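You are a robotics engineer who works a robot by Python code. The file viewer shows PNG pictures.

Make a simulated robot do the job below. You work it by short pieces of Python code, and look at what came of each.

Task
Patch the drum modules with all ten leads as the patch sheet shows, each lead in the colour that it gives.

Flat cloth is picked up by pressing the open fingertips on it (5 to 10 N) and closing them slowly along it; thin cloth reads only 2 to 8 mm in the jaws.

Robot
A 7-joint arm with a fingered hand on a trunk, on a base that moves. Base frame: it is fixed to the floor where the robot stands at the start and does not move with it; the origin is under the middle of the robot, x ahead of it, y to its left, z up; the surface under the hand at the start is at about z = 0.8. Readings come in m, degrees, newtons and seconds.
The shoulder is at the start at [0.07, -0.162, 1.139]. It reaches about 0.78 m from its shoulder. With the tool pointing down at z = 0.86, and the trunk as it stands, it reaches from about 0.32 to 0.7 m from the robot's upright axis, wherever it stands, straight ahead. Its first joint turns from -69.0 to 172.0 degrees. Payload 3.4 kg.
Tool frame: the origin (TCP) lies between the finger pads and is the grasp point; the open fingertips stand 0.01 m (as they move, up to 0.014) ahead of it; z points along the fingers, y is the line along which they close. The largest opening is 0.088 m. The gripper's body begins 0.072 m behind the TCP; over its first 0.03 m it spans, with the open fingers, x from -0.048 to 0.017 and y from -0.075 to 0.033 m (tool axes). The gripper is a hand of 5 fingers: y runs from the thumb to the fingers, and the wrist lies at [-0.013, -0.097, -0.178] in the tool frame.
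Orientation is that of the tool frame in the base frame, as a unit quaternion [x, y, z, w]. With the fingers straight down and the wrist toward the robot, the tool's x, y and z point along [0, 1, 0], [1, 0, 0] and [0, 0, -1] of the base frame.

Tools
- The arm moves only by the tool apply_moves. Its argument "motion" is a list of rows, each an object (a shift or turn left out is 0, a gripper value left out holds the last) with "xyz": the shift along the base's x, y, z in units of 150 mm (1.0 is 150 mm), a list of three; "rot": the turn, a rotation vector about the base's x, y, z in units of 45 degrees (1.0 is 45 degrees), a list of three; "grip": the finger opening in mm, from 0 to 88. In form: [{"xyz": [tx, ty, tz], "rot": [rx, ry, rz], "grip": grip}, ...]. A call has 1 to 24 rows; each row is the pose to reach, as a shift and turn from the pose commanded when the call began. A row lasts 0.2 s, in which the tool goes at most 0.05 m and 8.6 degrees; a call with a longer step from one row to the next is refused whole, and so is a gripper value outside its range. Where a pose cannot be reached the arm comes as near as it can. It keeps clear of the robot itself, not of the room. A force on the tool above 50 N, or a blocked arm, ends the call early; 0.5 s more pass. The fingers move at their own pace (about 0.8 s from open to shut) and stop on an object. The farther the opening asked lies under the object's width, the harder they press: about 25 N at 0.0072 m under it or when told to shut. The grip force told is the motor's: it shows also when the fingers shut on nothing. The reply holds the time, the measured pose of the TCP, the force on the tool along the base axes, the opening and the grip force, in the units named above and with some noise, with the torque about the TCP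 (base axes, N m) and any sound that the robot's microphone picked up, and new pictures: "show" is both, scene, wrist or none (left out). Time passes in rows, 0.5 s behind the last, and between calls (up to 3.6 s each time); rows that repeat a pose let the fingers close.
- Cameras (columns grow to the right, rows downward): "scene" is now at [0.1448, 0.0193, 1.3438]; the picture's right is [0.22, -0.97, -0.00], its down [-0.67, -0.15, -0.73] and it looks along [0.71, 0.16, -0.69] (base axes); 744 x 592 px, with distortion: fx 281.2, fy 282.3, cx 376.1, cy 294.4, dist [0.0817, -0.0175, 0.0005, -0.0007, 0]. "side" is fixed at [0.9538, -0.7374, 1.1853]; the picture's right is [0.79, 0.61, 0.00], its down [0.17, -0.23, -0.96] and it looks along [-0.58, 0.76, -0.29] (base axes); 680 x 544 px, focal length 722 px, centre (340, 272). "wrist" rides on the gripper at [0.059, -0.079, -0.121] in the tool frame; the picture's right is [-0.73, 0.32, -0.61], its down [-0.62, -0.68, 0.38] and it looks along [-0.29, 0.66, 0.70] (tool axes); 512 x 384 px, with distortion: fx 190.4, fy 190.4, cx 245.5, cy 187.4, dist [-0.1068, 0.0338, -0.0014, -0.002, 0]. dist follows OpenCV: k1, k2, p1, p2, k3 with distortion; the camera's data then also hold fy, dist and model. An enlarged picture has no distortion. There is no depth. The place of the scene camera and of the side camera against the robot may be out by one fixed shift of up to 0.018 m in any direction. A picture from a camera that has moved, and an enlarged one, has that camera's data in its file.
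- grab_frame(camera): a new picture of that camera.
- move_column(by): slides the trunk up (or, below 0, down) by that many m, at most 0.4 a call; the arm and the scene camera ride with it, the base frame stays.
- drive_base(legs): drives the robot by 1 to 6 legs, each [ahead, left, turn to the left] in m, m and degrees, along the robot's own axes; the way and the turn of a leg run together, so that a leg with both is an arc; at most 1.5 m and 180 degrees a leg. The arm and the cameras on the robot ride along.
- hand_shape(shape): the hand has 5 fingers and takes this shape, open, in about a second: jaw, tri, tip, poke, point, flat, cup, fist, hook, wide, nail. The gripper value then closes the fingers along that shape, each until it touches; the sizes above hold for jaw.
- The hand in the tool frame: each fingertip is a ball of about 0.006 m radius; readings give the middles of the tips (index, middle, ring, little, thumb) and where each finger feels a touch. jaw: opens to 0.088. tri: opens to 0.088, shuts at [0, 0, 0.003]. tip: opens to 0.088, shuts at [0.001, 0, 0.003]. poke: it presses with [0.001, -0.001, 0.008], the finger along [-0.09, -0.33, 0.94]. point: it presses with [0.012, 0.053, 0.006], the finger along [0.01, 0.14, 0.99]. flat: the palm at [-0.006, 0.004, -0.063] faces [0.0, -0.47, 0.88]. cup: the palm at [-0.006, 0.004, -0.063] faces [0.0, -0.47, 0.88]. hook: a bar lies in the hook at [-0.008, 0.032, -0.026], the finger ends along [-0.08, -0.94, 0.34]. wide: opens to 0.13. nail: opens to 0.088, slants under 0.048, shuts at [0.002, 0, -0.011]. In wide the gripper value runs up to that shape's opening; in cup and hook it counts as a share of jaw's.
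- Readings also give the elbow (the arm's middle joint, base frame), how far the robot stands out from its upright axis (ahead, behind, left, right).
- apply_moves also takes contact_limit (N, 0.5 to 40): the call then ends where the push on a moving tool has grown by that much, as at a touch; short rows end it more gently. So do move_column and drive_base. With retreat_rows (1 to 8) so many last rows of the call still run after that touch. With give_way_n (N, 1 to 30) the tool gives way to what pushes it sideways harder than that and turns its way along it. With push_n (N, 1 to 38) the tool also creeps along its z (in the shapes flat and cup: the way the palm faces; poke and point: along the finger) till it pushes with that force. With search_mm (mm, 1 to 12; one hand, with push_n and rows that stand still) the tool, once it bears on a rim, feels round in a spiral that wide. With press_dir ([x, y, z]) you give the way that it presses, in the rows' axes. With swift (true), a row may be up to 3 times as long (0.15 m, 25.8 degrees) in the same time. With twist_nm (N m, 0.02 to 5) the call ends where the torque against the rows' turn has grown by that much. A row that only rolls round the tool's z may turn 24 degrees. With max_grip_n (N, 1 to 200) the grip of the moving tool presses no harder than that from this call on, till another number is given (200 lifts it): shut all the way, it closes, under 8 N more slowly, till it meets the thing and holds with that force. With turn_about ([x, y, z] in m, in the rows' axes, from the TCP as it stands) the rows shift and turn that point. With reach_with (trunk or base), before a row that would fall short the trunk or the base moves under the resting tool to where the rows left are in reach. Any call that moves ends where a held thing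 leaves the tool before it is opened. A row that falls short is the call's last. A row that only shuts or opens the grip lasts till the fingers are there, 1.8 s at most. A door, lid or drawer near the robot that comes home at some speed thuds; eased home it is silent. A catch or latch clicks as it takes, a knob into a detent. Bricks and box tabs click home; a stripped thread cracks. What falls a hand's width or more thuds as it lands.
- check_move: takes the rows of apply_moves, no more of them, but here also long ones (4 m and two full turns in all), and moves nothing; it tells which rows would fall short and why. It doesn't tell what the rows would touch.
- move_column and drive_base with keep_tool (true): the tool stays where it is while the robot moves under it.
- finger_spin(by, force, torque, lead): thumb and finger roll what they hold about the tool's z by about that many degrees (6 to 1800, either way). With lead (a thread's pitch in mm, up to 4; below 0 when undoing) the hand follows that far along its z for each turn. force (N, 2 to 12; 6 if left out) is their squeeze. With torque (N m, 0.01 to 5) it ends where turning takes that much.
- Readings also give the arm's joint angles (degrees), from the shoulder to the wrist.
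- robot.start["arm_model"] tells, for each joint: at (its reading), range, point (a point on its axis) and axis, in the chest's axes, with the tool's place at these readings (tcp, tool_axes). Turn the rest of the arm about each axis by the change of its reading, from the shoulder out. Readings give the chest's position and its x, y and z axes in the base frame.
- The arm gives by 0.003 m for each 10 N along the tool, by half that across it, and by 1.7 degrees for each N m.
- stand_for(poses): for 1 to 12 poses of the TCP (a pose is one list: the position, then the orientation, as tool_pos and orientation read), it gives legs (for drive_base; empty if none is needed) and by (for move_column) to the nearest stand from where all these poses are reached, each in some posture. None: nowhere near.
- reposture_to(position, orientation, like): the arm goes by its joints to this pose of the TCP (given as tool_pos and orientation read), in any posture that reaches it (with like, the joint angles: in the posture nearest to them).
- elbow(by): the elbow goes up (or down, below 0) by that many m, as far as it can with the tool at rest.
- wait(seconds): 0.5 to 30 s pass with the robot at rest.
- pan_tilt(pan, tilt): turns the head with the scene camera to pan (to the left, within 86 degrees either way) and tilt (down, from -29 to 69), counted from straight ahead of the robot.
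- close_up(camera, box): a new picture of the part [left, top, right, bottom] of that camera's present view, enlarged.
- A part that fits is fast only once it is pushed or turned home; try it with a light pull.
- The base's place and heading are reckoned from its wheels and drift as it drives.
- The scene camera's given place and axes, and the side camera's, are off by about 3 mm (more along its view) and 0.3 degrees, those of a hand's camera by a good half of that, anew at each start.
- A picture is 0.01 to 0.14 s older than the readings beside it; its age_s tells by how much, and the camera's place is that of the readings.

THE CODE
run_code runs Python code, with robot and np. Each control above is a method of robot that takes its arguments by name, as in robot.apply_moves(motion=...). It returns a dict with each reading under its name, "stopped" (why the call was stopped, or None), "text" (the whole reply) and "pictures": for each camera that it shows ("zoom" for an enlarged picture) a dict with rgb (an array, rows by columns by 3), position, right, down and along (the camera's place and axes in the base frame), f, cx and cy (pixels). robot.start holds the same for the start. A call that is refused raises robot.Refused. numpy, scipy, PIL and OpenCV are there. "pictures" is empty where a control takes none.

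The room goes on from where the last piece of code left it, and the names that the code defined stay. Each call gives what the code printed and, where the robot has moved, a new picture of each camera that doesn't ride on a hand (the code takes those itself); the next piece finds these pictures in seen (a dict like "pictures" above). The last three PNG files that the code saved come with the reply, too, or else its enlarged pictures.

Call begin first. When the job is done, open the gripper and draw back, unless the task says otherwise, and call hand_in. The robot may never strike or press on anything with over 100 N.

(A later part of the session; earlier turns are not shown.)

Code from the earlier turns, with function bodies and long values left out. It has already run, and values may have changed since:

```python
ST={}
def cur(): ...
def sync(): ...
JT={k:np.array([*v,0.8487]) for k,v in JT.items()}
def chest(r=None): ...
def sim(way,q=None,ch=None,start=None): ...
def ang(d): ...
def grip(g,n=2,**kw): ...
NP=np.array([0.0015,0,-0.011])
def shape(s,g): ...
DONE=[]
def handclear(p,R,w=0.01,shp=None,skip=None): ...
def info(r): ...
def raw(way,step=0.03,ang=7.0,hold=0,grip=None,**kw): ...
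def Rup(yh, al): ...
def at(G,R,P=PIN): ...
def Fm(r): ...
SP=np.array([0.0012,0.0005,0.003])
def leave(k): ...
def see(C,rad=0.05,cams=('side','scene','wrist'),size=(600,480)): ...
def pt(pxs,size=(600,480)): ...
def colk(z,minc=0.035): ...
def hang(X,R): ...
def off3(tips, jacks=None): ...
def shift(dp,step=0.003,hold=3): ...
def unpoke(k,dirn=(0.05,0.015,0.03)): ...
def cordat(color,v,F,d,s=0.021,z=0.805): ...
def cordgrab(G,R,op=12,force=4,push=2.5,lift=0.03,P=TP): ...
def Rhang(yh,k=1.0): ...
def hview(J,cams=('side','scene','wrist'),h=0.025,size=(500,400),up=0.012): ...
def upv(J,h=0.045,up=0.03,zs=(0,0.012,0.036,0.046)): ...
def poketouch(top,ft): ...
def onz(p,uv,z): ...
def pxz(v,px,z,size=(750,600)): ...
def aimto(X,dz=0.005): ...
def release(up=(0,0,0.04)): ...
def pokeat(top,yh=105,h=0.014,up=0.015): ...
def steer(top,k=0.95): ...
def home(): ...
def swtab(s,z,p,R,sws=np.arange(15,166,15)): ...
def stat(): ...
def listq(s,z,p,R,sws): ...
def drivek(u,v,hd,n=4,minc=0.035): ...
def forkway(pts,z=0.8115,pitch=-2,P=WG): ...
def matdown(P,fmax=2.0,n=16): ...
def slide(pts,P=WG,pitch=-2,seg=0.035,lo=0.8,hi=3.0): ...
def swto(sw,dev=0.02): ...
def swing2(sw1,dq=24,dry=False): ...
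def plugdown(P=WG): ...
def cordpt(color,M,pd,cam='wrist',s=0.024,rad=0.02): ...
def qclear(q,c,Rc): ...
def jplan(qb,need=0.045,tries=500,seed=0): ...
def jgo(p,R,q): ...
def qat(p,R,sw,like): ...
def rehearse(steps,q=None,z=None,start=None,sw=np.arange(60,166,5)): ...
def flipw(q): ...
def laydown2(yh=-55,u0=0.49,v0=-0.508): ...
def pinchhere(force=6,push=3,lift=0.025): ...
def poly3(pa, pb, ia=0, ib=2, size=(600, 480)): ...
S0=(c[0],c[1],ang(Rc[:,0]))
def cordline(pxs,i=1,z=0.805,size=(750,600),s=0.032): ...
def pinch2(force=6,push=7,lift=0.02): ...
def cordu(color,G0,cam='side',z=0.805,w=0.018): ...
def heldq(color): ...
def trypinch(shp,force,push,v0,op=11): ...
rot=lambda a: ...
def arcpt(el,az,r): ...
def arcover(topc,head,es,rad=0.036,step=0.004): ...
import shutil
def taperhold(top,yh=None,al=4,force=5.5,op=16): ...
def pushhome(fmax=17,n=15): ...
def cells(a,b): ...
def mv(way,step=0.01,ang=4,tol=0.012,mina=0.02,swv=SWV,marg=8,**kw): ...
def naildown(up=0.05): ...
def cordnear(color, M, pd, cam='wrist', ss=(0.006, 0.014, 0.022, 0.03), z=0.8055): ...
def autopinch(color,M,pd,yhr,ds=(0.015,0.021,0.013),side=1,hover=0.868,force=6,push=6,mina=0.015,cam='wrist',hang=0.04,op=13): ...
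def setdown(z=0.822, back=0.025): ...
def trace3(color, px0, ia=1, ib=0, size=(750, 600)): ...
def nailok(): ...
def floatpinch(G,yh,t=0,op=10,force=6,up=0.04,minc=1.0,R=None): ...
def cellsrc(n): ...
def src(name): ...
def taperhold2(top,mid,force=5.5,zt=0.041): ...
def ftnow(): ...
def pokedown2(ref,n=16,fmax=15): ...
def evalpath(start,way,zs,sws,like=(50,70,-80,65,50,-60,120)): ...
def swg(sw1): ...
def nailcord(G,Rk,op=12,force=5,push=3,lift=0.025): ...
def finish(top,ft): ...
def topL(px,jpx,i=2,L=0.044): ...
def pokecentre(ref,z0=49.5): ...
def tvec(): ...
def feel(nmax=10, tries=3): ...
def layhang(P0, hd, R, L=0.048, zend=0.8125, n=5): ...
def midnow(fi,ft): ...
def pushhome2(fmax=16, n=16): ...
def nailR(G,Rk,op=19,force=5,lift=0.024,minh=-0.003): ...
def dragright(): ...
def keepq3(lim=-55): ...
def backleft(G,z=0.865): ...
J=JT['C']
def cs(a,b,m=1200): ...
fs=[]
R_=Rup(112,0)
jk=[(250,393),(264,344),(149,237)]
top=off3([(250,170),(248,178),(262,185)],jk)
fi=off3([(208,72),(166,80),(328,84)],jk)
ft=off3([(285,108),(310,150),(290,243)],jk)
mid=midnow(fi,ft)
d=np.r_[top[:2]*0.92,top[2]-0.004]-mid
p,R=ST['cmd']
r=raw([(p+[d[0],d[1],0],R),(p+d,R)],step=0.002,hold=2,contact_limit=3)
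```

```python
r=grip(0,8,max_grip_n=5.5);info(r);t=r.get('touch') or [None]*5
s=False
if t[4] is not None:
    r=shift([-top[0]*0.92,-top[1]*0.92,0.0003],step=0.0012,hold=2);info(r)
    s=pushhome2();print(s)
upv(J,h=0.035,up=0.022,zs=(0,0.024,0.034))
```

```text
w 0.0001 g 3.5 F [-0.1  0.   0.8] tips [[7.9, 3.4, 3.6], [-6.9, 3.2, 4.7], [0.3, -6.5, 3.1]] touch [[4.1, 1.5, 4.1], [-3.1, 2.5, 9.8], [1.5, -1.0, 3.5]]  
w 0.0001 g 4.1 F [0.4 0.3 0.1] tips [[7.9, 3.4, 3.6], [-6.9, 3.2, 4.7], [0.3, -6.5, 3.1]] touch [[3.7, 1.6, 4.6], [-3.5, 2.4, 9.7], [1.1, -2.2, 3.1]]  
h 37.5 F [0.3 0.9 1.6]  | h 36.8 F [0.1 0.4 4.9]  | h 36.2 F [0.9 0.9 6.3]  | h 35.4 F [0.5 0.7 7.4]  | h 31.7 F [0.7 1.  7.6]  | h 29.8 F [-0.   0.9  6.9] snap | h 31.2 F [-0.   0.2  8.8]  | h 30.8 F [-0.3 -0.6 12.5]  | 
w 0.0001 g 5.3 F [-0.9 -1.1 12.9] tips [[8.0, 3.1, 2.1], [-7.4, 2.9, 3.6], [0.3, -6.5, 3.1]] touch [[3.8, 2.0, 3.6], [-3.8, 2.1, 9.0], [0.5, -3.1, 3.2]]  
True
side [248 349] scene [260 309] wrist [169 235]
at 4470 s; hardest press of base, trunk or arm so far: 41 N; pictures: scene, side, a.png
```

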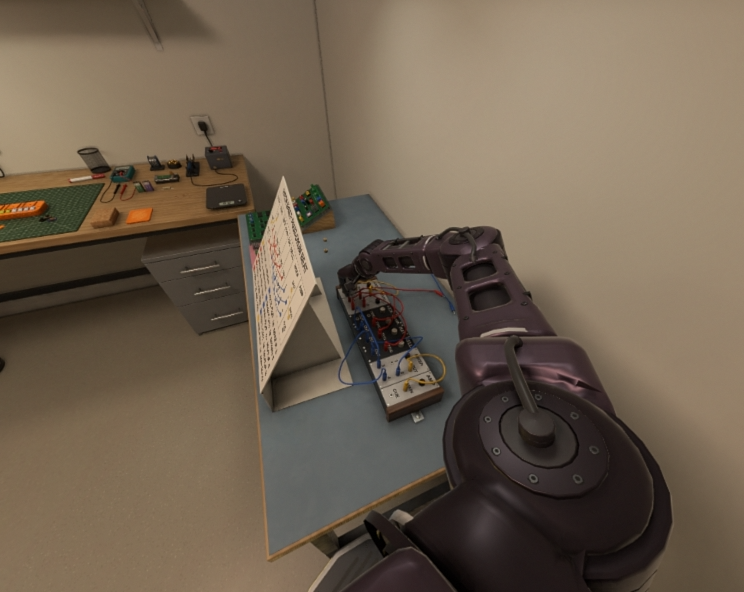

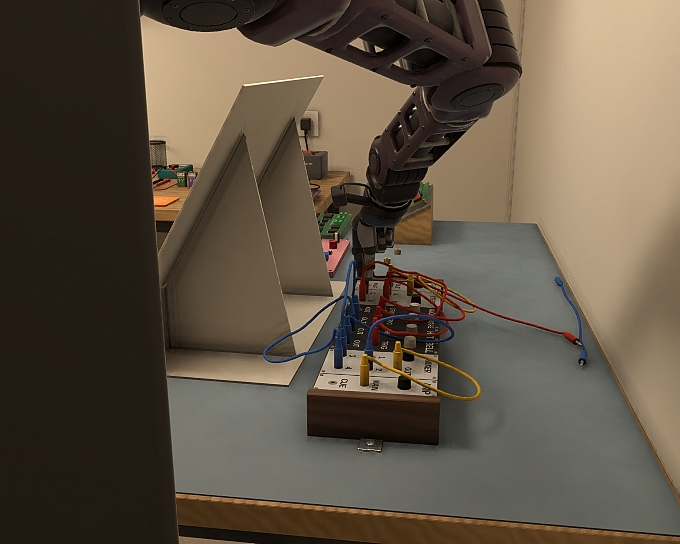

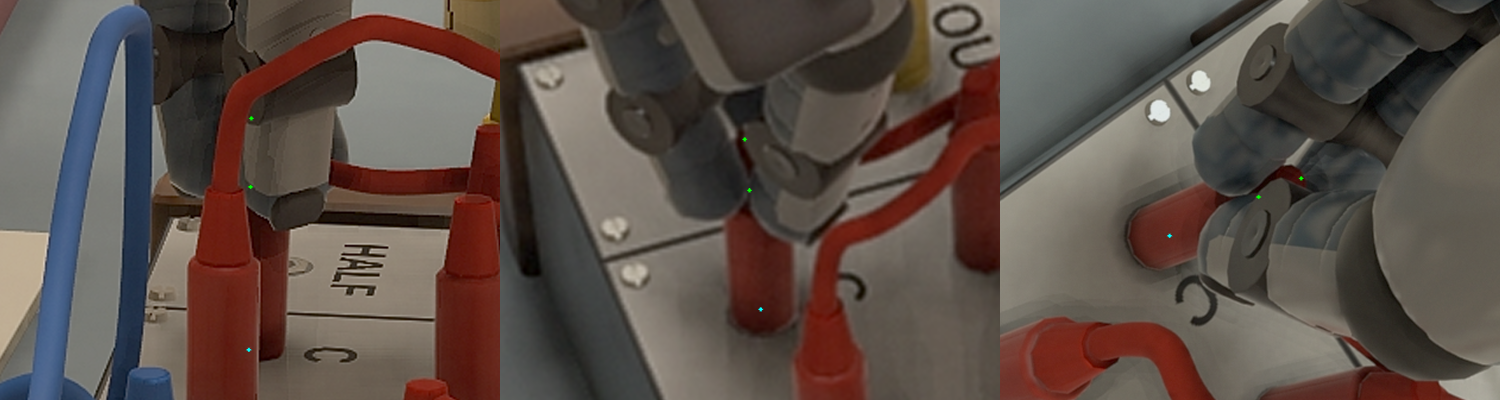

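```python
sync();shift([0,0,0.004],hold=0);leave('C');r=shift([0.0,0.004,0.045],step=0.008,hold=1);info(r)
shape('nail',12);hview(J,h=0.06,up=0.02);stat()
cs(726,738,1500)
for n in ['nailcord','layhang','locate','naildown','dragright','swg','colk']: src(n)
```

```text
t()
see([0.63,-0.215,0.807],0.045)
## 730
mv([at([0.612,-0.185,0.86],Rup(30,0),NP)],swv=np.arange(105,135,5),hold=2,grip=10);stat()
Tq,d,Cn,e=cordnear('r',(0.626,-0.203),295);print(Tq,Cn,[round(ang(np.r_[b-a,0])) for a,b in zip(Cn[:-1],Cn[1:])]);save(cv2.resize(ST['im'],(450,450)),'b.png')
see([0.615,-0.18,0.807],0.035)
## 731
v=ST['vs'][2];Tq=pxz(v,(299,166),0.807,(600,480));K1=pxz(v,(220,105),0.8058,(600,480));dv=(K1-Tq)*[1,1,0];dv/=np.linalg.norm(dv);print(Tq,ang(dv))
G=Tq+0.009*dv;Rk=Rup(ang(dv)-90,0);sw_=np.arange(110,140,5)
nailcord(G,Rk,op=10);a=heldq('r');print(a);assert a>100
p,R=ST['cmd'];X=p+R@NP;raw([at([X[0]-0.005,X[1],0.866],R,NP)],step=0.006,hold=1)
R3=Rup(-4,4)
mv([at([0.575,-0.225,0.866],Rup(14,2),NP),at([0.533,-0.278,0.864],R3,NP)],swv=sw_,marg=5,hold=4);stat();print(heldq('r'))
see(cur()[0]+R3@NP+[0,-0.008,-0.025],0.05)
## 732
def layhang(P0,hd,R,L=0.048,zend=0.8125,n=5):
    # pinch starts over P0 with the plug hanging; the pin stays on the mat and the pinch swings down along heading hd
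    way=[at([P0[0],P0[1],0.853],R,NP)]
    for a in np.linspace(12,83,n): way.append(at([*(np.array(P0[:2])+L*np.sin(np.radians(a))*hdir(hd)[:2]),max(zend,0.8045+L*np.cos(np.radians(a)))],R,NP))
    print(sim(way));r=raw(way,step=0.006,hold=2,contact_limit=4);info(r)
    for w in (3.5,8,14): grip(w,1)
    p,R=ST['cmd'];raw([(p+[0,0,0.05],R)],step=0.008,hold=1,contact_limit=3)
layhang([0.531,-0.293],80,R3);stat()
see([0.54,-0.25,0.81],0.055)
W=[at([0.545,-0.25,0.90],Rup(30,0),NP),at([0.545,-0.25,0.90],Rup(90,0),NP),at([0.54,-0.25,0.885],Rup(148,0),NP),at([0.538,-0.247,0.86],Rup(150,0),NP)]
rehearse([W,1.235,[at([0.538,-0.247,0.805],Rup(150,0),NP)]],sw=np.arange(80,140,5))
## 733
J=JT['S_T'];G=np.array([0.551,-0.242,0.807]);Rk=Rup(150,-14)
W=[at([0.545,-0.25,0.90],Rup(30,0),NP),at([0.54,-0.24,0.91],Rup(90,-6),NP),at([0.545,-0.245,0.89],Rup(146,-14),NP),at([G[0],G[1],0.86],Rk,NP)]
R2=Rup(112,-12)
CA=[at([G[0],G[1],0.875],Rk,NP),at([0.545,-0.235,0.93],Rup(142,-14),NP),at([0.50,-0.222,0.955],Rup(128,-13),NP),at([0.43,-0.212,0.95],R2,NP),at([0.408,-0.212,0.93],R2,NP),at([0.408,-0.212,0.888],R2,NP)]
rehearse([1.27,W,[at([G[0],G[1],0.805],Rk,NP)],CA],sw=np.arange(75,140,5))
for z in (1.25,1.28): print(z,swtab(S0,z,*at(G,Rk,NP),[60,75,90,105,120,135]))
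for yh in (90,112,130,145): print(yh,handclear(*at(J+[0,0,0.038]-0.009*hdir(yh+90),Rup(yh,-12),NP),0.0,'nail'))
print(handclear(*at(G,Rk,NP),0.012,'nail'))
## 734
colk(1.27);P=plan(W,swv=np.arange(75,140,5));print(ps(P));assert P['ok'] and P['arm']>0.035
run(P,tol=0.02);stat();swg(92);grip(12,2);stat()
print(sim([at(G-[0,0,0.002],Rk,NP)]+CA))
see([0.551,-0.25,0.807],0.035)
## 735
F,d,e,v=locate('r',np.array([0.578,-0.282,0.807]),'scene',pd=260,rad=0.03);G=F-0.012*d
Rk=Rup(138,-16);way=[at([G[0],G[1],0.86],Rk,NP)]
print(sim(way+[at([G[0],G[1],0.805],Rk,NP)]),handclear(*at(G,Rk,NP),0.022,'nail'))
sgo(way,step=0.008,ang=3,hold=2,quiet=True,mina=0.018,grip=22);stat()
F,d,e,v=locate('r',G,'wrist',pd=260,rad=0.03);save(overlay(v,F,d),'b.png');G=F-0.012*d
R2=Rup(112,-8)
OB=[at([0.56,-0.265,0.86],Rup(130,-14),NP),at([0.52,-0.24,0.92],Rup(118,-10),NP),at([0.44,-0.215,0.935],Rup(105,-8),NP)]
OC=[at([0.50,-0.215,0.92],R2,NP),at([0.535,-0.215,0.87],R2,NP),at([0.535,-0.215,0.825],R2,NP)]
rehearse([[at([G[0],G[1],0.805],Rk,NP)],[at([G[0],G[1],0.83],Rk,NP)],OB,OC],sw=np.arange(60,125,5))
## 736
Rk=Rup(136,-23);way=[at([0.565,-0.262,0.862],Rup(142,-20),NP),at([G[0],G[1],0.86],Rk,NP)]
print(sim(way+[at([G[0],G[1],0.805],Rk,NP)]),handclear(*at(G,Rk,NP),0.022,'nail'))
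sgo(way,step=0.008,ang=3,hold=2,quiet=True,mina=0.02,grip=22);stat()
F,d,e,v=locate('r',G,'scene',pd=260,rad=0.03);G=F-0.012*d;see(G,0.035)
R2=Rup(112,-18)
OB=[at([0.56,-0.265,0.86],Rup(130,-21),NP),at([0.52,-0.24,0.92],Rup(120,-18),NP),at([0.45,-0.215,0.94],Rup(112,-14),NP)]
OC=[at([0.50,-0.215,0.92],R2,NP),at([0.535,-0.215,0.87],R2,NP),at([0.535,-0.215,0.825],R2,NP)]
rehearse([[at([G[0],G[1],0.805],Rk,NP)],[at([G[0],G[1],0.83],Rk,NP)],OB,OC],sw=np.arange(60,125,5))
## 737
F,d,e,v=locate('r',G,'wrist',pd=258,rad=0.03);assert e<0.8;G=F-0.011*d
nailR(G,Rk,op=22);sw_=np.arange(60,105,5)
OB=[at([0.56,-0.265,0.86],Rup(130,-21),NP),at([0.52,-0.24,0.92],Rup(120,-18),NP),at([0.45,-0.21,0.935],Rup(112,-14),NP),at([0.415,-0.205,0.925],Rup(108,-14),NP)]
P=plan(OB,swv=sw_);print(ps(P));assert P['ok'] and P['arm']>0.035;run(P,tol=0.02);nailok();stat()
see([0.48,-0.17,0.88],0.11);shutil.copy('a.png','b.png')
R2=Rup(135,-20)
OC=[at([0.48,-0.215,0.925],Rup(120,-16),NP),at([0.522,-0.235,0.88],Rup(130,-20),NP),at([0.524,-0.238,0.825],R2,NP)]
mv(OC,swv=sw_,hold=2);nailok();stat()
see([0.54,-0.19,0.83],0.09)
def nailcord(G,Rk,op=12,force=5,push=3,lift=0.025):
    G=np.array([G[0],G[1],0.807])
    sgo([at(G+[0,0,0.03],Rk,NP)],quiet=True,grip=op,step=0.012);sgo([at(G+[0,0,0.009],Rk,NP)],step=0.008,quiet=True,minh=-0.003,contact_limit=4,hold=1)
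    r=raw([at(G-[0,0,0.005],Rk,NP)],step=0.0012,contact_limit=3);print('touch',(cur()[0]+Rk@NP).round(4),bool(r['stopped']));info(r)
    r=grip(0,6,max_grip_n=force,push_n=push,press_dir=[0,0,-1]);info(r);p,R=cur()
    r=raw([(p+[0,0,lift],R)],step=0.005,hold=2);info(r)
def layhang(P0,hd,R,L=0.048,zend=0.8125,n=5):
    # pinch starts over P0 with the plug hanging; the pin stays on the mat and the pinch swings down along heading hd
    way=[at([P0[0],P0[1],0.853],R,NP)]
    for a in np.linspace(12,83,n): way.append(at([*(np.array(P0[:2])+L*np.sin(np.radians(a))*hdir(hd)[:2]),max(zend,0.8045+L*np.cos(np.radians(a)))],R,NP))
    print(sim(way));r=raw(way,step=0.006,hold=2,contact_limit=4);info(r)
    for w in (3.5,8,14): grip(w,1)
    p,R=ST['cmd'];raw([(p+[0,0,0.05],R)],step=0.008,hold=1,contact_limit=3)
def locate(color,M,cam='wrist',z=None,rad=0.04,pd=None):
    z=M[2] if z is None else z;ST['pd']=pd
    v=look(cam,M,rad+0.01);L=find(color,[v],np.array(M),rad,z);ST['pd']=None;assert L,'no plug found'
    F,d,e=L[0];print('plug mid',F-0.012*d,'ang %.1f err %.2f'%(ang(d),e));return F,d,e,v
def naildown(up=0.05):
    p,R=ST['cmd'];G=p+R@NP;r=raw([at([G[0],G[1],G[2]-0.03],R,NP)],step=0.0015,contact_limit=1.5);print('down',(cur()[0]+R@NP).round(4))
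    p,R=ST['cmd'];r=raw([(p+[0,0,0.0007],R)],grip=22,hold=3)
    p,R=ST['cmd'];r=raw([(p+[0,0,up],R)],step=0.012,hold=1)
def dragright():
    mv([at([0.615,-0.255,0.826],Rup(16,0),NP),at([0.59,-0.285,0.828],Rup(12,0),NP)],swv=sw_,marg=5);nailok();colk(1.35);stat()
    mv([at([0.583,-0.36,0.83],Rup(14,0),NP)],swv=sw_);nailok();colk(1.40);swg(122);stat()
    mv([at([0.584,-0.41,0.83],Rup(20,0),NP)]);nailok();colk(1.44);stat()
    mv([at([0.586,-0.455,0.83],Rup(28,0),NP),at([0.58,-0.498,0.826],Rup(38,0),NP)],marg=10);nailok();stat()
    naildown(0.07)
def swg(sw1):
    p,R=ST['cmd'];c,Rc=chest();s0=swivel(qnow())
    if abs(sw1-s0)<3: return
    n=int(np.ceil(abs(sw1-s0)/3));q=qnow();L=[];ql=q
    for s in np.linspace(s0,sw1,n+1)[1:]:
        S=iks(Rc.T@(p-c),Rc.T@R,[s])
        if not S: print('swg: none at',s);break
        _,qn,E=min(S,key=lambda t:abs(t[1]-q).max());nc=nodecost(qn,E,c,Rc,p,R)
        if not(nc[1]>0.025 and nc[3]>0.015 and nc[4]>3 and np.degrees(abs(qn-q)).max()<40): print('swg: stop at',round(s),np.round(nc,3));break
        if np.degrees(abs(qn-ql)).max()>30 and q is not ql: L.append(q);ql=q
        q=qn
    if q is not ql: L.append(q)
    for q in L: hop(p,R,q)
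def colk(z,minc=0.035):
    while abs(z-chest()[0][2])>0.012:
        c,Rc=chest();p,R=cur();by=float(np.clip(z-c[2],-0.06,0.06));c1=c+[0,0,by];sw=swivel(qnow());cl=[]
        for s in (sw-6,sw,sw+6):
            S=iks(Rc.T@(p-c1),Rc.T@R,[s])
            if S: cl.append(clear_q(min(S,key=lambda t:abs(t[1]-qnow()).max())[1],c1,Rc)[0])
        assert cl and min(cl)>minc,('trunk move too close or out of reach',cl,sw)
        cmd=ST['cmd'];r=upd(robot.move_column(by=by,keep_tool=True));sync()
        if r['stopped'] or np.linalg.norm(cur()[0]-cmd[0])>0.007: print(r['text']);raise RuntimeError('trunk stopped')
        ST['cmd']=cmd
at 4481 s; hardest press of base, trunk or arm so far: 41 N; pictures: scene, side, a.png
```

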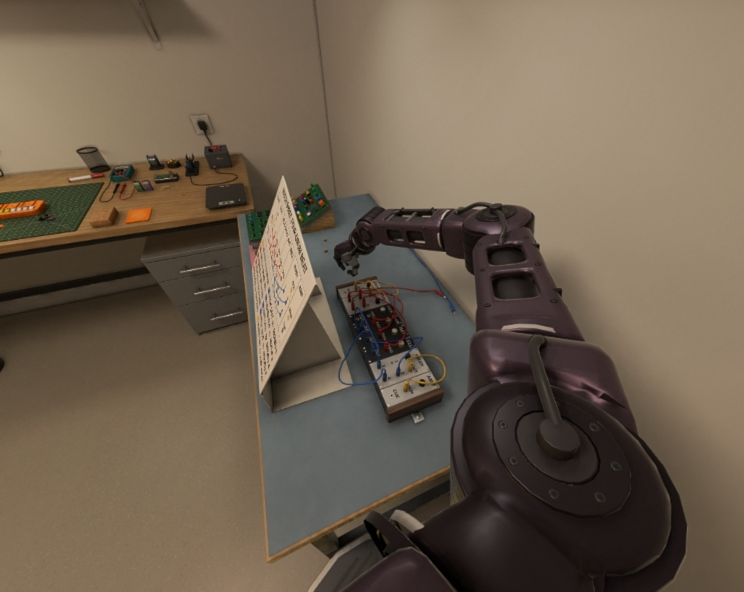

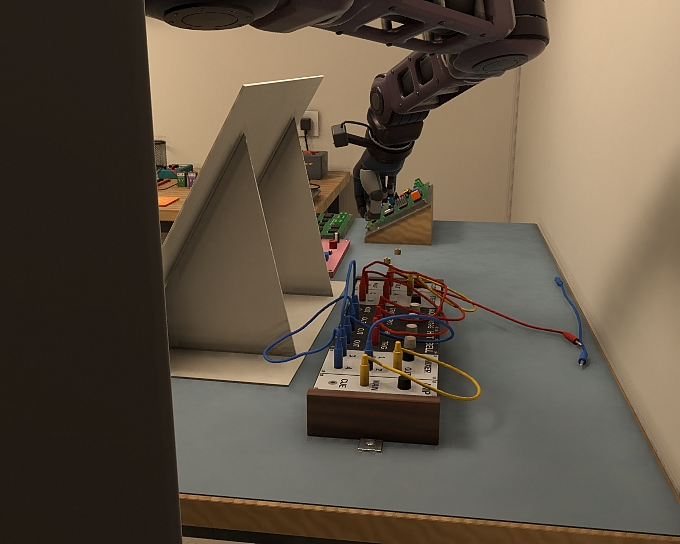

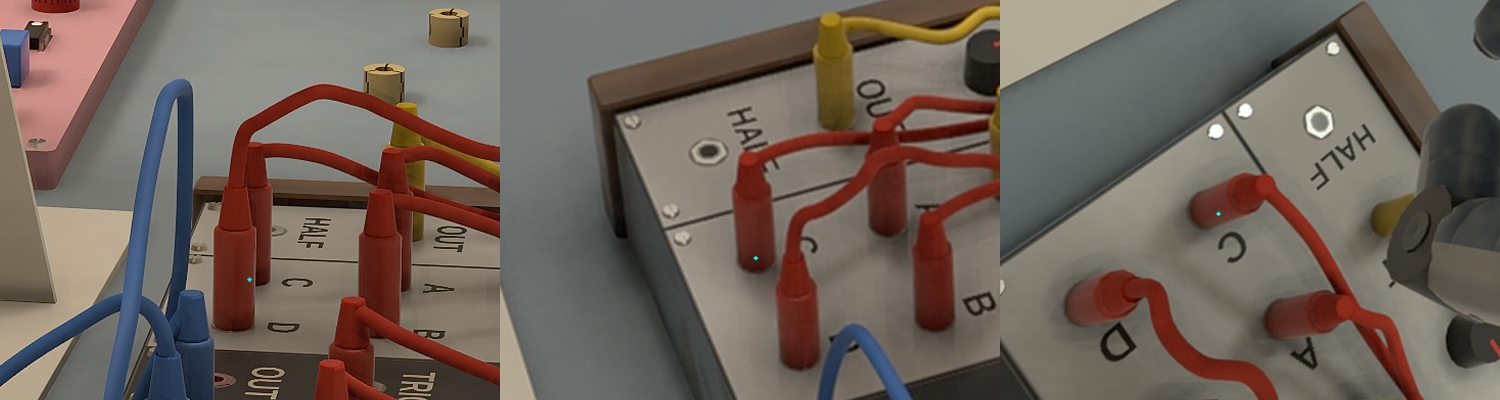

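```python
J=JT['K_T'];print(DONE)
W=[at([0.47,-0.12,0.99],Rup(85,0),NP),at([0.56,-0.16,0.96],Rup(55,0),NP),at([0.60,-0.17,0.90],Rup(42,0),NP),at([0.615,-0.175,0.865],Rup(40,0),NP)]
print(sim(W))
mv(W,step=0.012,swv=np.arange(95,135,5),hold=2);stat()
see([0.635,-0.19,0.807],0.05)
```

```text
['M4', 'H_O', 'M3', 'S_O', 'M2', 'B_O', 'M_O', 'MAIN', 'B_T', 'B', 'H_T', 'D', 'IN', 'CLK_OUT', 'A', 'S_T', 'C']
{'q': array([  63.,   73., -107.,   60.,   55.,  -40.,   95.]), 'arm': 0.069, 'hand': 0.038, 'marg': 30, 'err': 0.0, 'jump': 10, 'sw': 126}
z 1.253 sw 126 clear [0.099 0.039] [62, 73, -105, 60, 55, -40, 94] [ 0.617 -0.176  0.852]
at 4488 s; hardest press of base, trunk or arm so far: 41 N; pictures: scene, side, a.png
```

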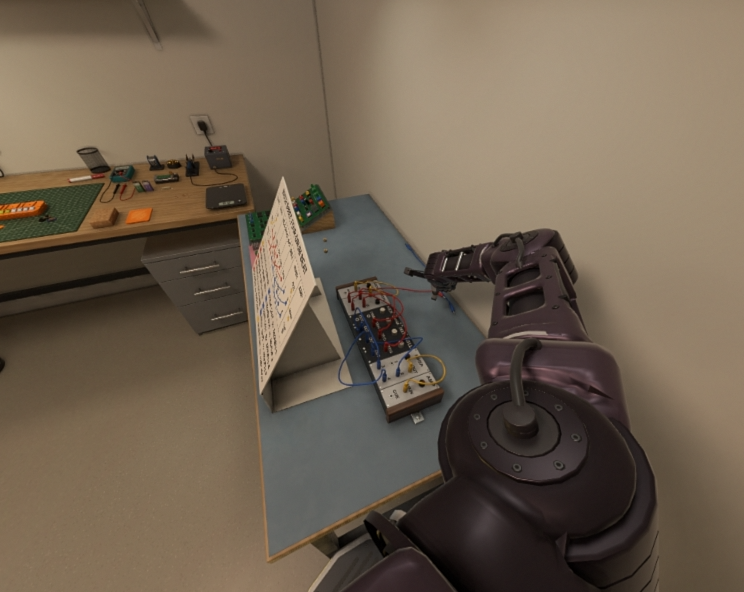

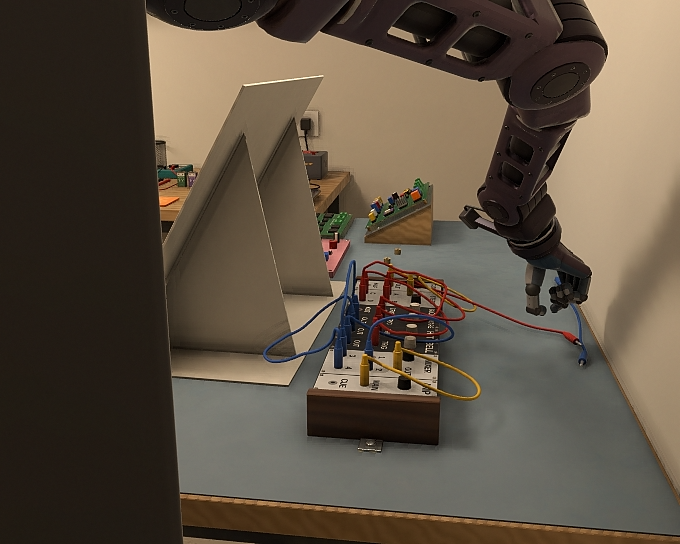

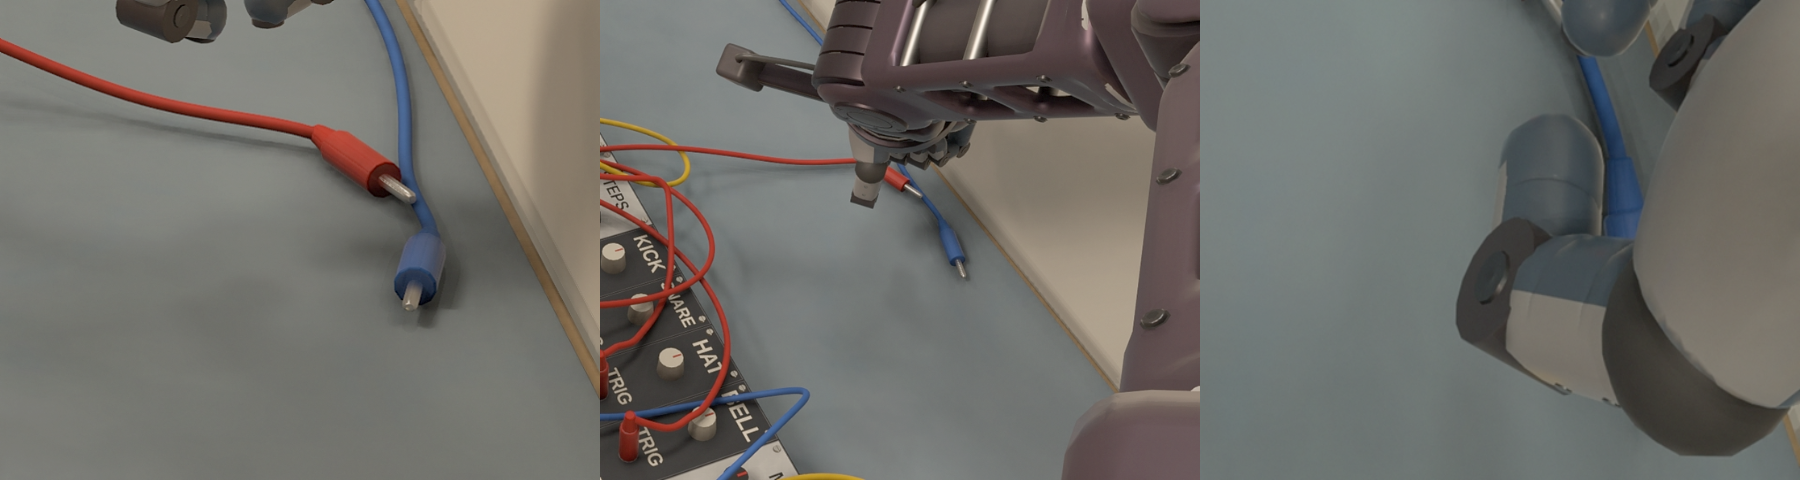

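```python
tip,e=pt([(412,198),(920,194),None]);print(tip,e)
v=ST['vs'][0]
for q in [(315,131),(270,123),(200,110),(100,82)]: print(pxz(v,q,0.806,(600,480)))
v=ST['vs'][1]
for q in [(285,168),(250,161),(200,161),(150,155),(335,218),(362,275)]: print(pxz(v,q,0.806,(600,480)))
for yh in (20,30,45,60,75,90): print(yh,[handclear(*at([u,-0.115,0.807],Rup(yh,0),NP),0.014,'nail')[:2] for u in (0.62,0.635,0.65)])
```

```text
[ 0.667  -0.1582  0.8071] [0.1 0.1]
[ 0.6502 -0.1104  0.806 ]
[ 0.639  -0.1061  0.806 ]
[ 0.6216 -0.0988  0.806 ]
[ 0.5967 -0.0808  0.806 ]
[ 0.6586 -0.1279  0.806 ]
[ 0.64   -0.1134  0.806 ]
[ 0.6086 -0.1012  0.806 ]
[ 0.5798 -0.0837  0.806 ]
[ 0.6653 -0.1796  0.806 ]
[ 0.655  -0.2275  0.806 ]
20 [[(-2.3, 'mat', [2, 11, -10]), (35.0, 'wall', [4, 39, -25])], [(-2.3, 'mat', [2, 11, -10]), (20.0, 'wall', [4, 39, -25])], [(-2.3, 'mat', [2, 11, -10]), (5.0, 'wall', [4, 39, -25])]]
30 [[(-2.3, 'mat', [2, 11, -10]), (36.4, 'wall', [-40, 16, -68])], [(-2.3, 'mat', [2, 11, -10]), (21.4, 'wall', [-40, 16, -68])], [(-2.3, 'mat', [2, 11, -10]), (6.4, 'wall', [-40, 16, -68])]]
45 [[(-2.3, 'mat', [2, 11, -10]), (30.3, 'wall', [-40, 16, -68])], [(-2.3, 'mat', [2, 11, -10]), (15.3, 'wall', [-40, 16, -68])], [(-2.3, 'mat', [2, 11, -10]), (0.3, 'wall', [-40, 16, -68])]]
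60 [[(-2.3, 'mat', [2, 11, -10]), (27.1, 'wall', [-40, 16, -68])], [(-2.3, 'mat', [2, 11, -10]), (12.1, 'wall', [-40, 16, -68])], [(-2.9, 'wall', [-40, 16, -68]), (-2.3, 'mat', [2, 11, -10])]]
75 [[(-2.3, 'mat', [2, 11, -10]), (26.8, 'wall', [-40, 16, -68])], [(-2.3, 'mat', [2, 11, -10]), (11.8, 'wall', [-40, 16, -68])], [(-3.2, 'wall', [-40, 16, -68]), (-2.3, 'mat', [2, 11, -10])]]
90 [[(-2.3, 'mat', [2, 11, -10]), (25.5, 'wall', [-13, -97, -178])], [(-2.3, 'mat', [2, 11, -10]), (10.5, 'wall', [-13, -97, -178])], [(-4.5, 'wall', [-13, -97, -178]), (-2.3, 'mat', [2, 11, -10])]]
at 4488 s; hardest press of base, trunk or arm so far: 41 N; pictures: none, as the robot has not moved
```

```python
G=np.array([0.641,-0.107,0.807]);Rk=Rup(60,-10)
print(handclear(*at(G,Rk,NP),0.012,'nail'))
W=[at([0.625,-0.135,0.865],Rup(52,-6),NP),at([0.632,-0.112,0.855],Rk,NP)]
OB=[at([0.63,-0.115,0.866],Rk,NP),at([0.59,-0.19,0.868],Rup(32,0),NP),at([0.54,-0.255,0.875],Rup(4,2),NP)]
OC=[at([0.50,-0.25,0.945],Rup(-2,4),NP),at([0.44,-0.225,0.955],Rup(0,4),NP)]
rehearse([W,[at(G-[0,0,0.002],Rk,NP)],OB,OC],sw=np.arange(100,140,5))
for yh in (-30,-15,0,15): print(yh,swtab(S0,1.25,*at([0.45,-0.22,0.955],Rup(yh,4),NP),[90,105,120,135,150]))
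```

```text
[(-2.4, 'mat', [2, 10, -10]), (14.1, 'wall', [-38, 12, -36]), (65.7, 'case', [62, -86, -128])]
  sim {'q': array([ 54.,  54., -99.,  17.,  94., -29.,  29.]), 'arm': 0.079, 'hand': 0.028, 'marg': 10, 'err': 0.0302, 'jump': 28, 'sw': 127} 
  plan {'ok': False, 'cost': 1000000000.0, 'why': 'no solution at row 2/3 [ 0.6349 -0.1137  0.8444]'}
Traceback (most recent call last):
  File "code767", line 6, in <module>
    rehearse([W,[at(G-[0,0,0.002],Rk,NP)],OB,OC],sw=np.arange(100,140,5))
    ~~~~~~~~^^^^^^^^^^^^^^^^^^^^^^^^^^^^^^^^^^^^^^^^^^^^^^^^^^^^^^^^^^^^^
  File "code426", line 13, in rehearse
    q=np.radians(s['q']) if s['err']<0.001 and s['marg']>=6 and s['jump']<30 else P['qs'][-1];pose=st[-1]
                                                                                  ~^^^^^^
KeyError: 'qs'
at 4488 s; hardest press of base, trunk or arm so far: 41 N; pictures: none, as the robot has not moved
```

```python
src('swtab');src('rehearse')
for z in (1.13,1.16,1.19,1.22):
  for yh,al in ((60,-10),(60,-4),(50,0),(45,-5)):
    print(z,yh,al,swtab(S0,z,*at([0.639,-0.106,0.803],Rup(yh,al),NP),[105,120,135,150]))
for yh in (-30,-15,0,15): print(yh,swtab(S0,1.25,*at([0.45,-0.22,0.955],Rup(yh,4),NP),[90,105,120,135,150]))
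```

```text
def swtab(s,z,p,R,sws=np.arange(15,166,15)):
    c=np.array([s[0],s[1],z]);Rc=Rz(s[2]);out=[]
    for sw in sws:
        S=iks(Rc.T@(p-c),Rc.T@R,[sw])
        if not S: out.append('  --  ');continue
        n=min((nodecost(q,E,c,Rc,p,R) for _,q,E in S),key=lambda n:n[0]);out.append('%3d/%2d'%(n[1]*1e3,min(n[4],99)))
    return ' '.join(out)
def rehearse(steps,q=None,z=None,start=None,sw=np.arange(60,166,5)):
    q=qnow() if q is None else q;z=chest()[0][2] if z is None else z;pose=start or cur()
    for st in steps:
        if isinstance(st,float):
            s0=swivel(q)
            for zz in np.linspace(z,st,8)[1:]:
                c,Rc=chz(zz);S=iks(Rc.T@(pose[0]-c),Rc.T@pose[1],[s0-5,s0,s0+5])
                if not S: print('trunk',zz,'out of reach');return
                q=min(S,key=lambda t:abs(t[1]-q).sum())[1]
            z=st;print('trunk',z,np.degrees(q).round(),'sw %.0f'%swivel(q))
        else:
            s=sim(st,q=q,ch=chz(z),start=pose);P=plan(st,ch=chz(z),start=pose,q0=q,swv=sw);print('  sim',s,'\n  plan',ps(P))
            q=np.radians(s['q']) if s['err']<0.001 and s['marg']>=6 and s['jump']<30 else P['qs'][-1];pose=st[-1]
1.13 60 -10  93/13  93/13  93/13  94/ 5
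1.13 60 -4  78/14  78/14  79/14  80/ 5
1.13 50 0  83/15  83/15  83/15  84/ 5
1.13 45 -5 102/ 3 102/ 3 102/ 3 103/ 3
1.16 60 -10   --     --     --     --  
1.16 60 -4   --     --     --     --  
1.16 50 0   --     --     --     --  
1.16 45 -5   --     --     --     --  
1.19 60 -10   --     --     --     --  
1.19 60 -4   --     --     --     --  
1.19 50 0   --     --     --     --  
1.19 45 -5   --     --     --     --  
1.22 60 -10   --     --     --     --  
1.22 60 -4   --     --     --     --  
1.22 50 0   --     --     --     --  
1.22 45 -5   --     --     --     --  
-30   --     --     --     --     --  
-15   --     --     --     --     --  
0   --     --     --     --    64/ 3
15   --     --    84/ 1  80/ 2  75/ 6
at 4488 s; hardest press of base, trunk or arm so far: 41 N; pictures: none, as the robot has not moved
```

```python
print(S0,chest()[0]);src('Rt')
for G in ([0.639,-0.106],[0.61,-0.098],[0.585,-0.086]):
  for z in (1.14,1.17,1.20):
    print(G,z,' | '.join('%d,%d: %s'%(yh,al,swtab(S0,z,*at([G[0],G[1],0.803],Rup(yh,al),NP),[120])) for yh,al in ((60,-8),(60,5),(75,-8),(75,5),(90,-8),(90,5),(105,-8))))
```

```text
(np.float64(0.2101464964805429), np.float64(-0.79629752260043), np.float64(114.68124533935104)) [ 0.2088 -0.7959  1.2534]
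?? Rt
[0.639, -0.106] 1.14 60,-8:  90/ 7 | 60,5:  59/ 5 | 75,-8:  69/ 6 | 75,5:   --   | 90,-8:   --   | 90,5:   --   | 105,-8:   --  
[0.639, -0.106] 1.17 60,-8:   --   | 60,5:   --   | 75,-8:   --   | 75,5:   --   | 90,-8:   --   | 90,5:   --   | 105,-8:   --  
[0.639, -0.106] 1.2 60,-8:   --   | 60,5:   --   | 75,-8:   --   | 75,5:   --   | 90,-8:   --   | 90,5:   --   | 105,-8:   --  
[0.61, -0.098] 1.14 60,-8: 104/17 | 60,5:  83/19 | 75,-8:  93/18 | 75,5:   --   | 90,-8:  73/ 6 | 90,5:   --   | 105,-8:   --  
[0.61, -0.098] 1.17 60,-8:   --   | 60,5:   --   | 75,-8:   --   | 75,5:   --   | 90,-8:   --   | 90,5:   --   | 105,-8:   --  
[0.61, -0.098] 1.2 60,-8:   --   | 60,5:   --   | 75,-8:   --   | 75,5:   --   | 90,-8:   --   | 90,5:   --   | 105,-8:   --  
[0.585, -0.086] 1.14 60,-8:  95/16 | 60,5: 106/20 | 75,-8: 103/18 | 75,5:   --   | 90,-8:  95/10 | 90,5:   --   | 105,-8:   --  
[0.585, -0.086] 1.17 60,-8:   --   | 60,5:   --   | 75,-8:   --   | 75,5:   --   | 90,-8:   --   | 90,5:   --   | 105,-8:   --  
[0.585, -0.086] 1.2 60,-8:   --   | 60,5:   --   | 75,-8:   --   | 75,5:   --   | 90,-8:   --   | 90,5:   --   | 105,-8:   --
at 4488 s; hardest press of base, trunk or arm so far: 41 N; pictures: none, as the robot has not moved
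```

```python
G=np.array([0.640,-0.1065,0.807]);Rk=Rup(58,-8)
W0=[at([0.612,-0.17,0.875],Rup(48,-4),NP)]
W=[at([0.625,-0.135,0.865],Rup(54,-6),NP),at([0.632,-0.112,0.855],Rk,NP)]
OB=[at([0.632,-0.112,0.866],Rk,NP),at([0.605,-0.17,0.868],Rup(42,0),NP)]
OB2=[at([0.575,-0.215,0.868],Rup(20,2),NP),at([0.535,-0.255,0.872],Rup(-2,4),NP)]
rehearse([W0,1.125,W,[at(G-[0,0,0.004],Rk,NP)],OB,1.24,OB2],sw=np.arange(100,140,5))
for z in (1.25,1.3,1.35):
  for P_ in ([0.47,-0.24,0.93],[0.50,-0.27,0.88]):
    print(z,P_,[ (yh,swtab(S0,z,*at(P_,Rup(yh,4),NP),[105,120,135,150])) for yh in (-15,0,15)])
```

```text
sim {'q': array([  64.,   73., -105.,   60.,   56.,  -39.,   84.]), 'arm': 0.099, 'hand': 0.041, 'marg': 42, 'err': 0.0, 'jump': 6, 'sw': 124} 
  plan {'ok': True, 'cost': 0.1, 'arm': 0.1, 'hand': 0.044, 'self': 0.193, 'marg': 40, 'jump': 10, 'q0': array([  65.,   73., -107.,   60.,   56.,  -39.,   84.]), 'q1': array([  65.,   73., -107.,   60.,   56.,  -39.,   84.])}
trunk 1.125 [-46. 100.  17.  76.  64. -51.  76.] sw 119
  sim {'q': array([-66., 123.,  -0.,  47., 125., -24.,  39.]), 'arm': 0.082, 'hand': 0.033, 'marg': 0, 'err': 0.0524, 'jump': 43, 'sw': 160} 
  plan {'ok': True, 'cost': 39.6, 'arm': 0.085, 'hand': 0.028, 'self': 0.192, 'marg': 26, 'jump': 112, 'q0': array([ 66.,  78., -80.,  60.,  58., -55.,  54.]), 'q1': array([ 68.,  72., -82.,  46.,  63., -50.,  42.])}
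  sim {'q': array([ 62.,  62., -81.,  27.,  72., -41.,  32.]), 'arm': 0.071, 'hand': 0.02, 'marg': 25, 'err': 0.0, 'jump': 12, 'sw': 103} 
  plan {'ok': True, 'cost': 0.5, 'arm': 0.09, 'hand': 0.02, 'self': 0.18, 'marg': 15, 'jump': 12, 'q0': array([ 63.,  68., -78.,  38.,  64., -46.,  39.]), 'q1': array([ 60.,  62., -77.,  27.,  68., -42.,  32.])}
  sim {'q': array([ 68.,  86., -84.,  77.,  54., -61.,  79.]), 'arm': 0.062, 'hand': 0.022, 'marg': 20, 'err': 0.0, 'jump': 14, 'sw': 103} 
  plan {'ok': True, 'cost': 1.9, 'arm': 0.063, 'hand': 0.024, 'self': 0.189, 'marg': 21, 'jump': 20, 'q0': array([ 68.,  69., -88.,  40.,  68., -45.,  40.]), 'q1': array([  82.,   86., -101.,   77.,   55.,  -60.,   80.])}
trunk 1.24 [ 38.  74. -65.  63.  47. -49.  84.] sw 107
  sim {'q': array([ 62.,  75., -98.,  87.,  54., -81., 144.]), 'arm': 0.082, 'hand': 0.056, 'marg': 0, 'err': 0.0, 'jump': 22, 'sw': 114} 
  plan {'ok': True, 'cost': 3.5, 'arm': 0.084, 'hand': 0.064, 'self': 0.194, 'marg': 1, 'jump': 18, 'q0': array([ 41.,  76., -71.,  72.,  45., -58., 102.]), 'q1': array([  65.,   75., -102.,   87.,   55.,  -80.,  145.])}
1.25 [0.47, -0.24, 0.93] [(-15, '  --     --     --     --  '), (0, '  --     --     --    87/ 0'), (15, '  --   109/ 2 104/ 0  98/ 4')]
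1.25 [0.5, -0.27, 0.88] [(-15, '  --     --   134/ 0   --  '), (0, '  --   106/ 1   --     --  '), (15, '  --    90/ 5   --     --  ')]
1.3 [0.47, -0.24, 0.93] [(-15, '  --     --    86/ 4   --  '), (0, '  --    96/ 1  92/ 1   --  '), (15, '  --   107/ 5   --     --  ')]
1.3 [0.5, -0.27, 0.88] [(-15, '  --   135/ 1 132/11   --  '), (0, '  --   119/ 4 137/10   --  '), (15, ' 91/ 1 102/ 9 125/ 9   --  ')]
1.35 [0.47, -0.24, 0.93] [(-15, '  --    88/ 1  84/10   --  '), (0, '  --    94/ 5  90/11   --  '), (15, '108/ 2 105/ 9 101/ 9   --  ')]
1.35 [0.5, -0.27, 0.88] [(-15, '  --   134/ 6 128/14 120/ 2'), (0, '128/ 2 138/ 9 135/17 126/ 0'), (15, '110/ 7 120/13 139/20 138/ 0')]
at 4488 s; hardest press of base, trunk or arm so far: 41 N; pictures: none, as the robot has not moved
```

```python
sw_=np.arange(95,130,5)
mv([at([0.617,-0.16,0.875],Rup(48,-4),NP)],swv=sw_);swg(110);stat()
colk(1.21);stat()
mv([at([0.625,-0.132,0.868],Rup(54,-6),NP)],swv=sw_);stat();colk(1.17);stat()
mv([at([0.632,-0.112,0.855],Rk,NP)],swv=sw_);stat();colk(1.135);stat()
raw([ST['cmd']],hold=2,grip=12)
print(sim([at(G-[0,0,0.004],Rk,NP)]))
see([0.64,-0.108,0.807],0.035)
```

```text
z 1.250 sw 110 clear [0.096 0.039] [45, 72, -74, 57, 52, -44, 74] [ 0.619 -0.161  0.864]
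z 1.212 sw 107 clear [0.083 0.04 ] [46, 77, -71, 63, 52, -50, 72] [ 0.619 -0.161  0.865]
z 1.212 sw 103 clear [0.088 0.034] [50, 70, -70, 48, 56, -45, 56] [ 0.627 -0.132  0.857]
z 1.169 sw 100 clear [0.087 0.034] [54, 75, -71, 55, 56, -51, 55] [ 0.626 -0.133  0.858]
z 1.169 sw 97 clear [0.081 0.03 ] [56, 67, -70, 40, 59, -46, 41] [ 0.633 -0.112  0.845]
z 1.138 sw 94 clear [0.08  0.028] [59, 71, -68, 46, 58, -51, 42] [ 0.634 -0.112  0.845]
{'q': array([ 56.,  60., -67.,  24.,  63., -41.,  30.]), 'arm': 0.071, 'hand': 0.02, 'marg': 22, 'err': 0.0, 'jump': 14, 'sw': 94}
at 4499 s; hardest press of base, trunk or arm so far: 41 N; pictures: scene, side, a.png
```

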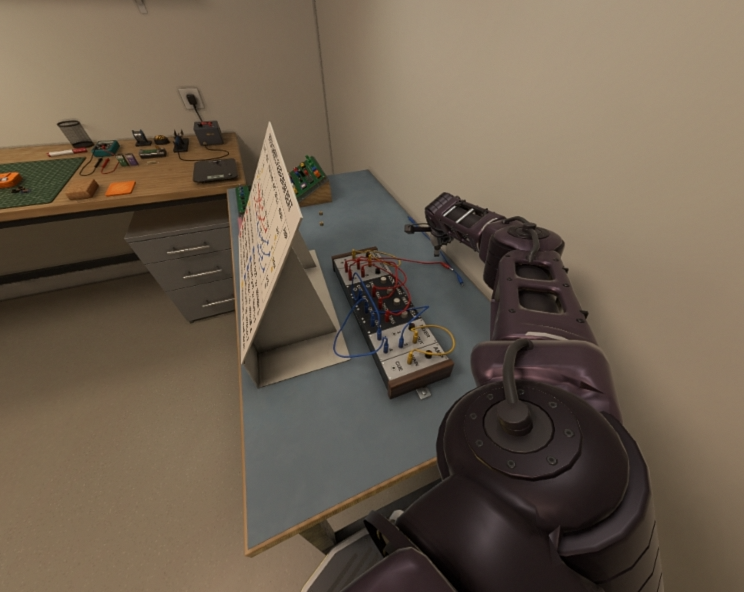

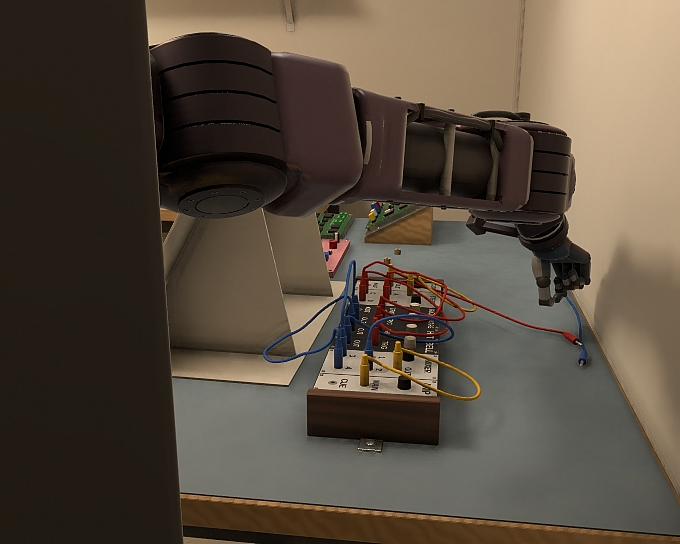

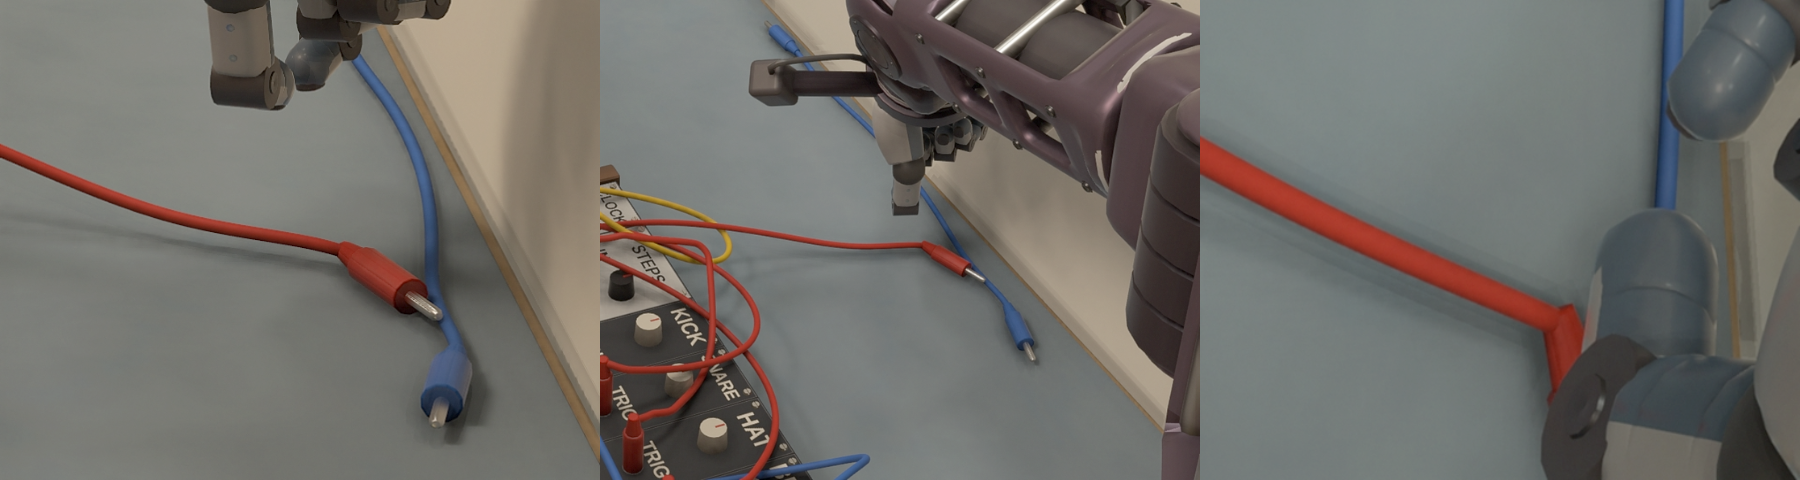

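```python
v=ST['vs'][2];Tq=pxz(v,(362,318),0.8075,(600,480));K1=pxz(v,(200,250),0.807,(600,480));dv=(K1-Tq)*[1,1,0];dv/=np.linalg.norm(dv);print(Tq,ang(dv),pt([(343,250),(924,245),(1562,318)]))
G=Tq+0.0095*dv;Rk=Rup(60,-9);print(G,handclear(*at(G,Rk,NP),0.012,'nail'),sim([at([G[0],G[1],0.802],Rk,NP)]))
assert [h for h in handclear(*at(G,Rk,NP),0.012,'nail') if h[1]=='wall'][0][0]>7
nailcord(G,Rk,op=12);a=heldq('r');print(a)
if a>100:
    p,R=ST['cmd'];X=p+R@NP;raw([at([X[0]-0.008,X[1]-0.004,0.866],R,NP)],step=0.006,hold=2)
stat();see(cur()[0]+Rk@NP+[0,0,-0.02],0.04)
```

```text
[ 0.6499 -0.1192  0.8075] 163.84224124606553 (array([ 0.649 , -0.1193,  0.8088]), array([0. , 0. , 0.1]))
[ 0.6408 -0.1165  0.8075] [(-1.9, 'mat', [2, 10, -10]), (13.8, 'wall', [-38, 12, -36]), (68.0, 'case', [62, -86, -128])] {'q': array([ 53.,  65., -69.,  35.,  62., -42.,  36.]), 'arm': 0.07, 'hand': 0.02, 'marg': 33, 'err': 0.0, 'jump': 7, 'sw': 98}
touch [ 0.6404 -0.115   0.812 ] True
w 0.0125 g 0.0 F [-0.5  0.3  0.7] tips [[2.3, 12.0, -11.0], [1.5, -12.6, -12.3]] touch [[4.7, 9.5, -4.7], None]  stopped in row 7: the force on the tool changed by as much as was asked; the commanded pose now lies on the row's line, as far along as the tool got
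w 0.0002 g 4.9 F [0.3 0.6 3. ] tips [[3.3, 5.0, -9.9], [2.1, -6.7, -10.7]] touch [[6.1, 3.3, -4.9], None]  
w 0.0002 g 3.0 F [-0.1 -1.  -0.7] tips [[4.4, 5.4, -9.8], [2.1, -6.7, -10.7]] touch [None, None]  
2602
z 1.138 sw 94 clear [0.08  0.029] [57, 74, -66, 52, 57, -53, 42] [ 0.634 -0.12   0.853]
at 4509 s; hardest press of base, trunk or arm so far: 41 N; pictures: scene, side, a.png
```

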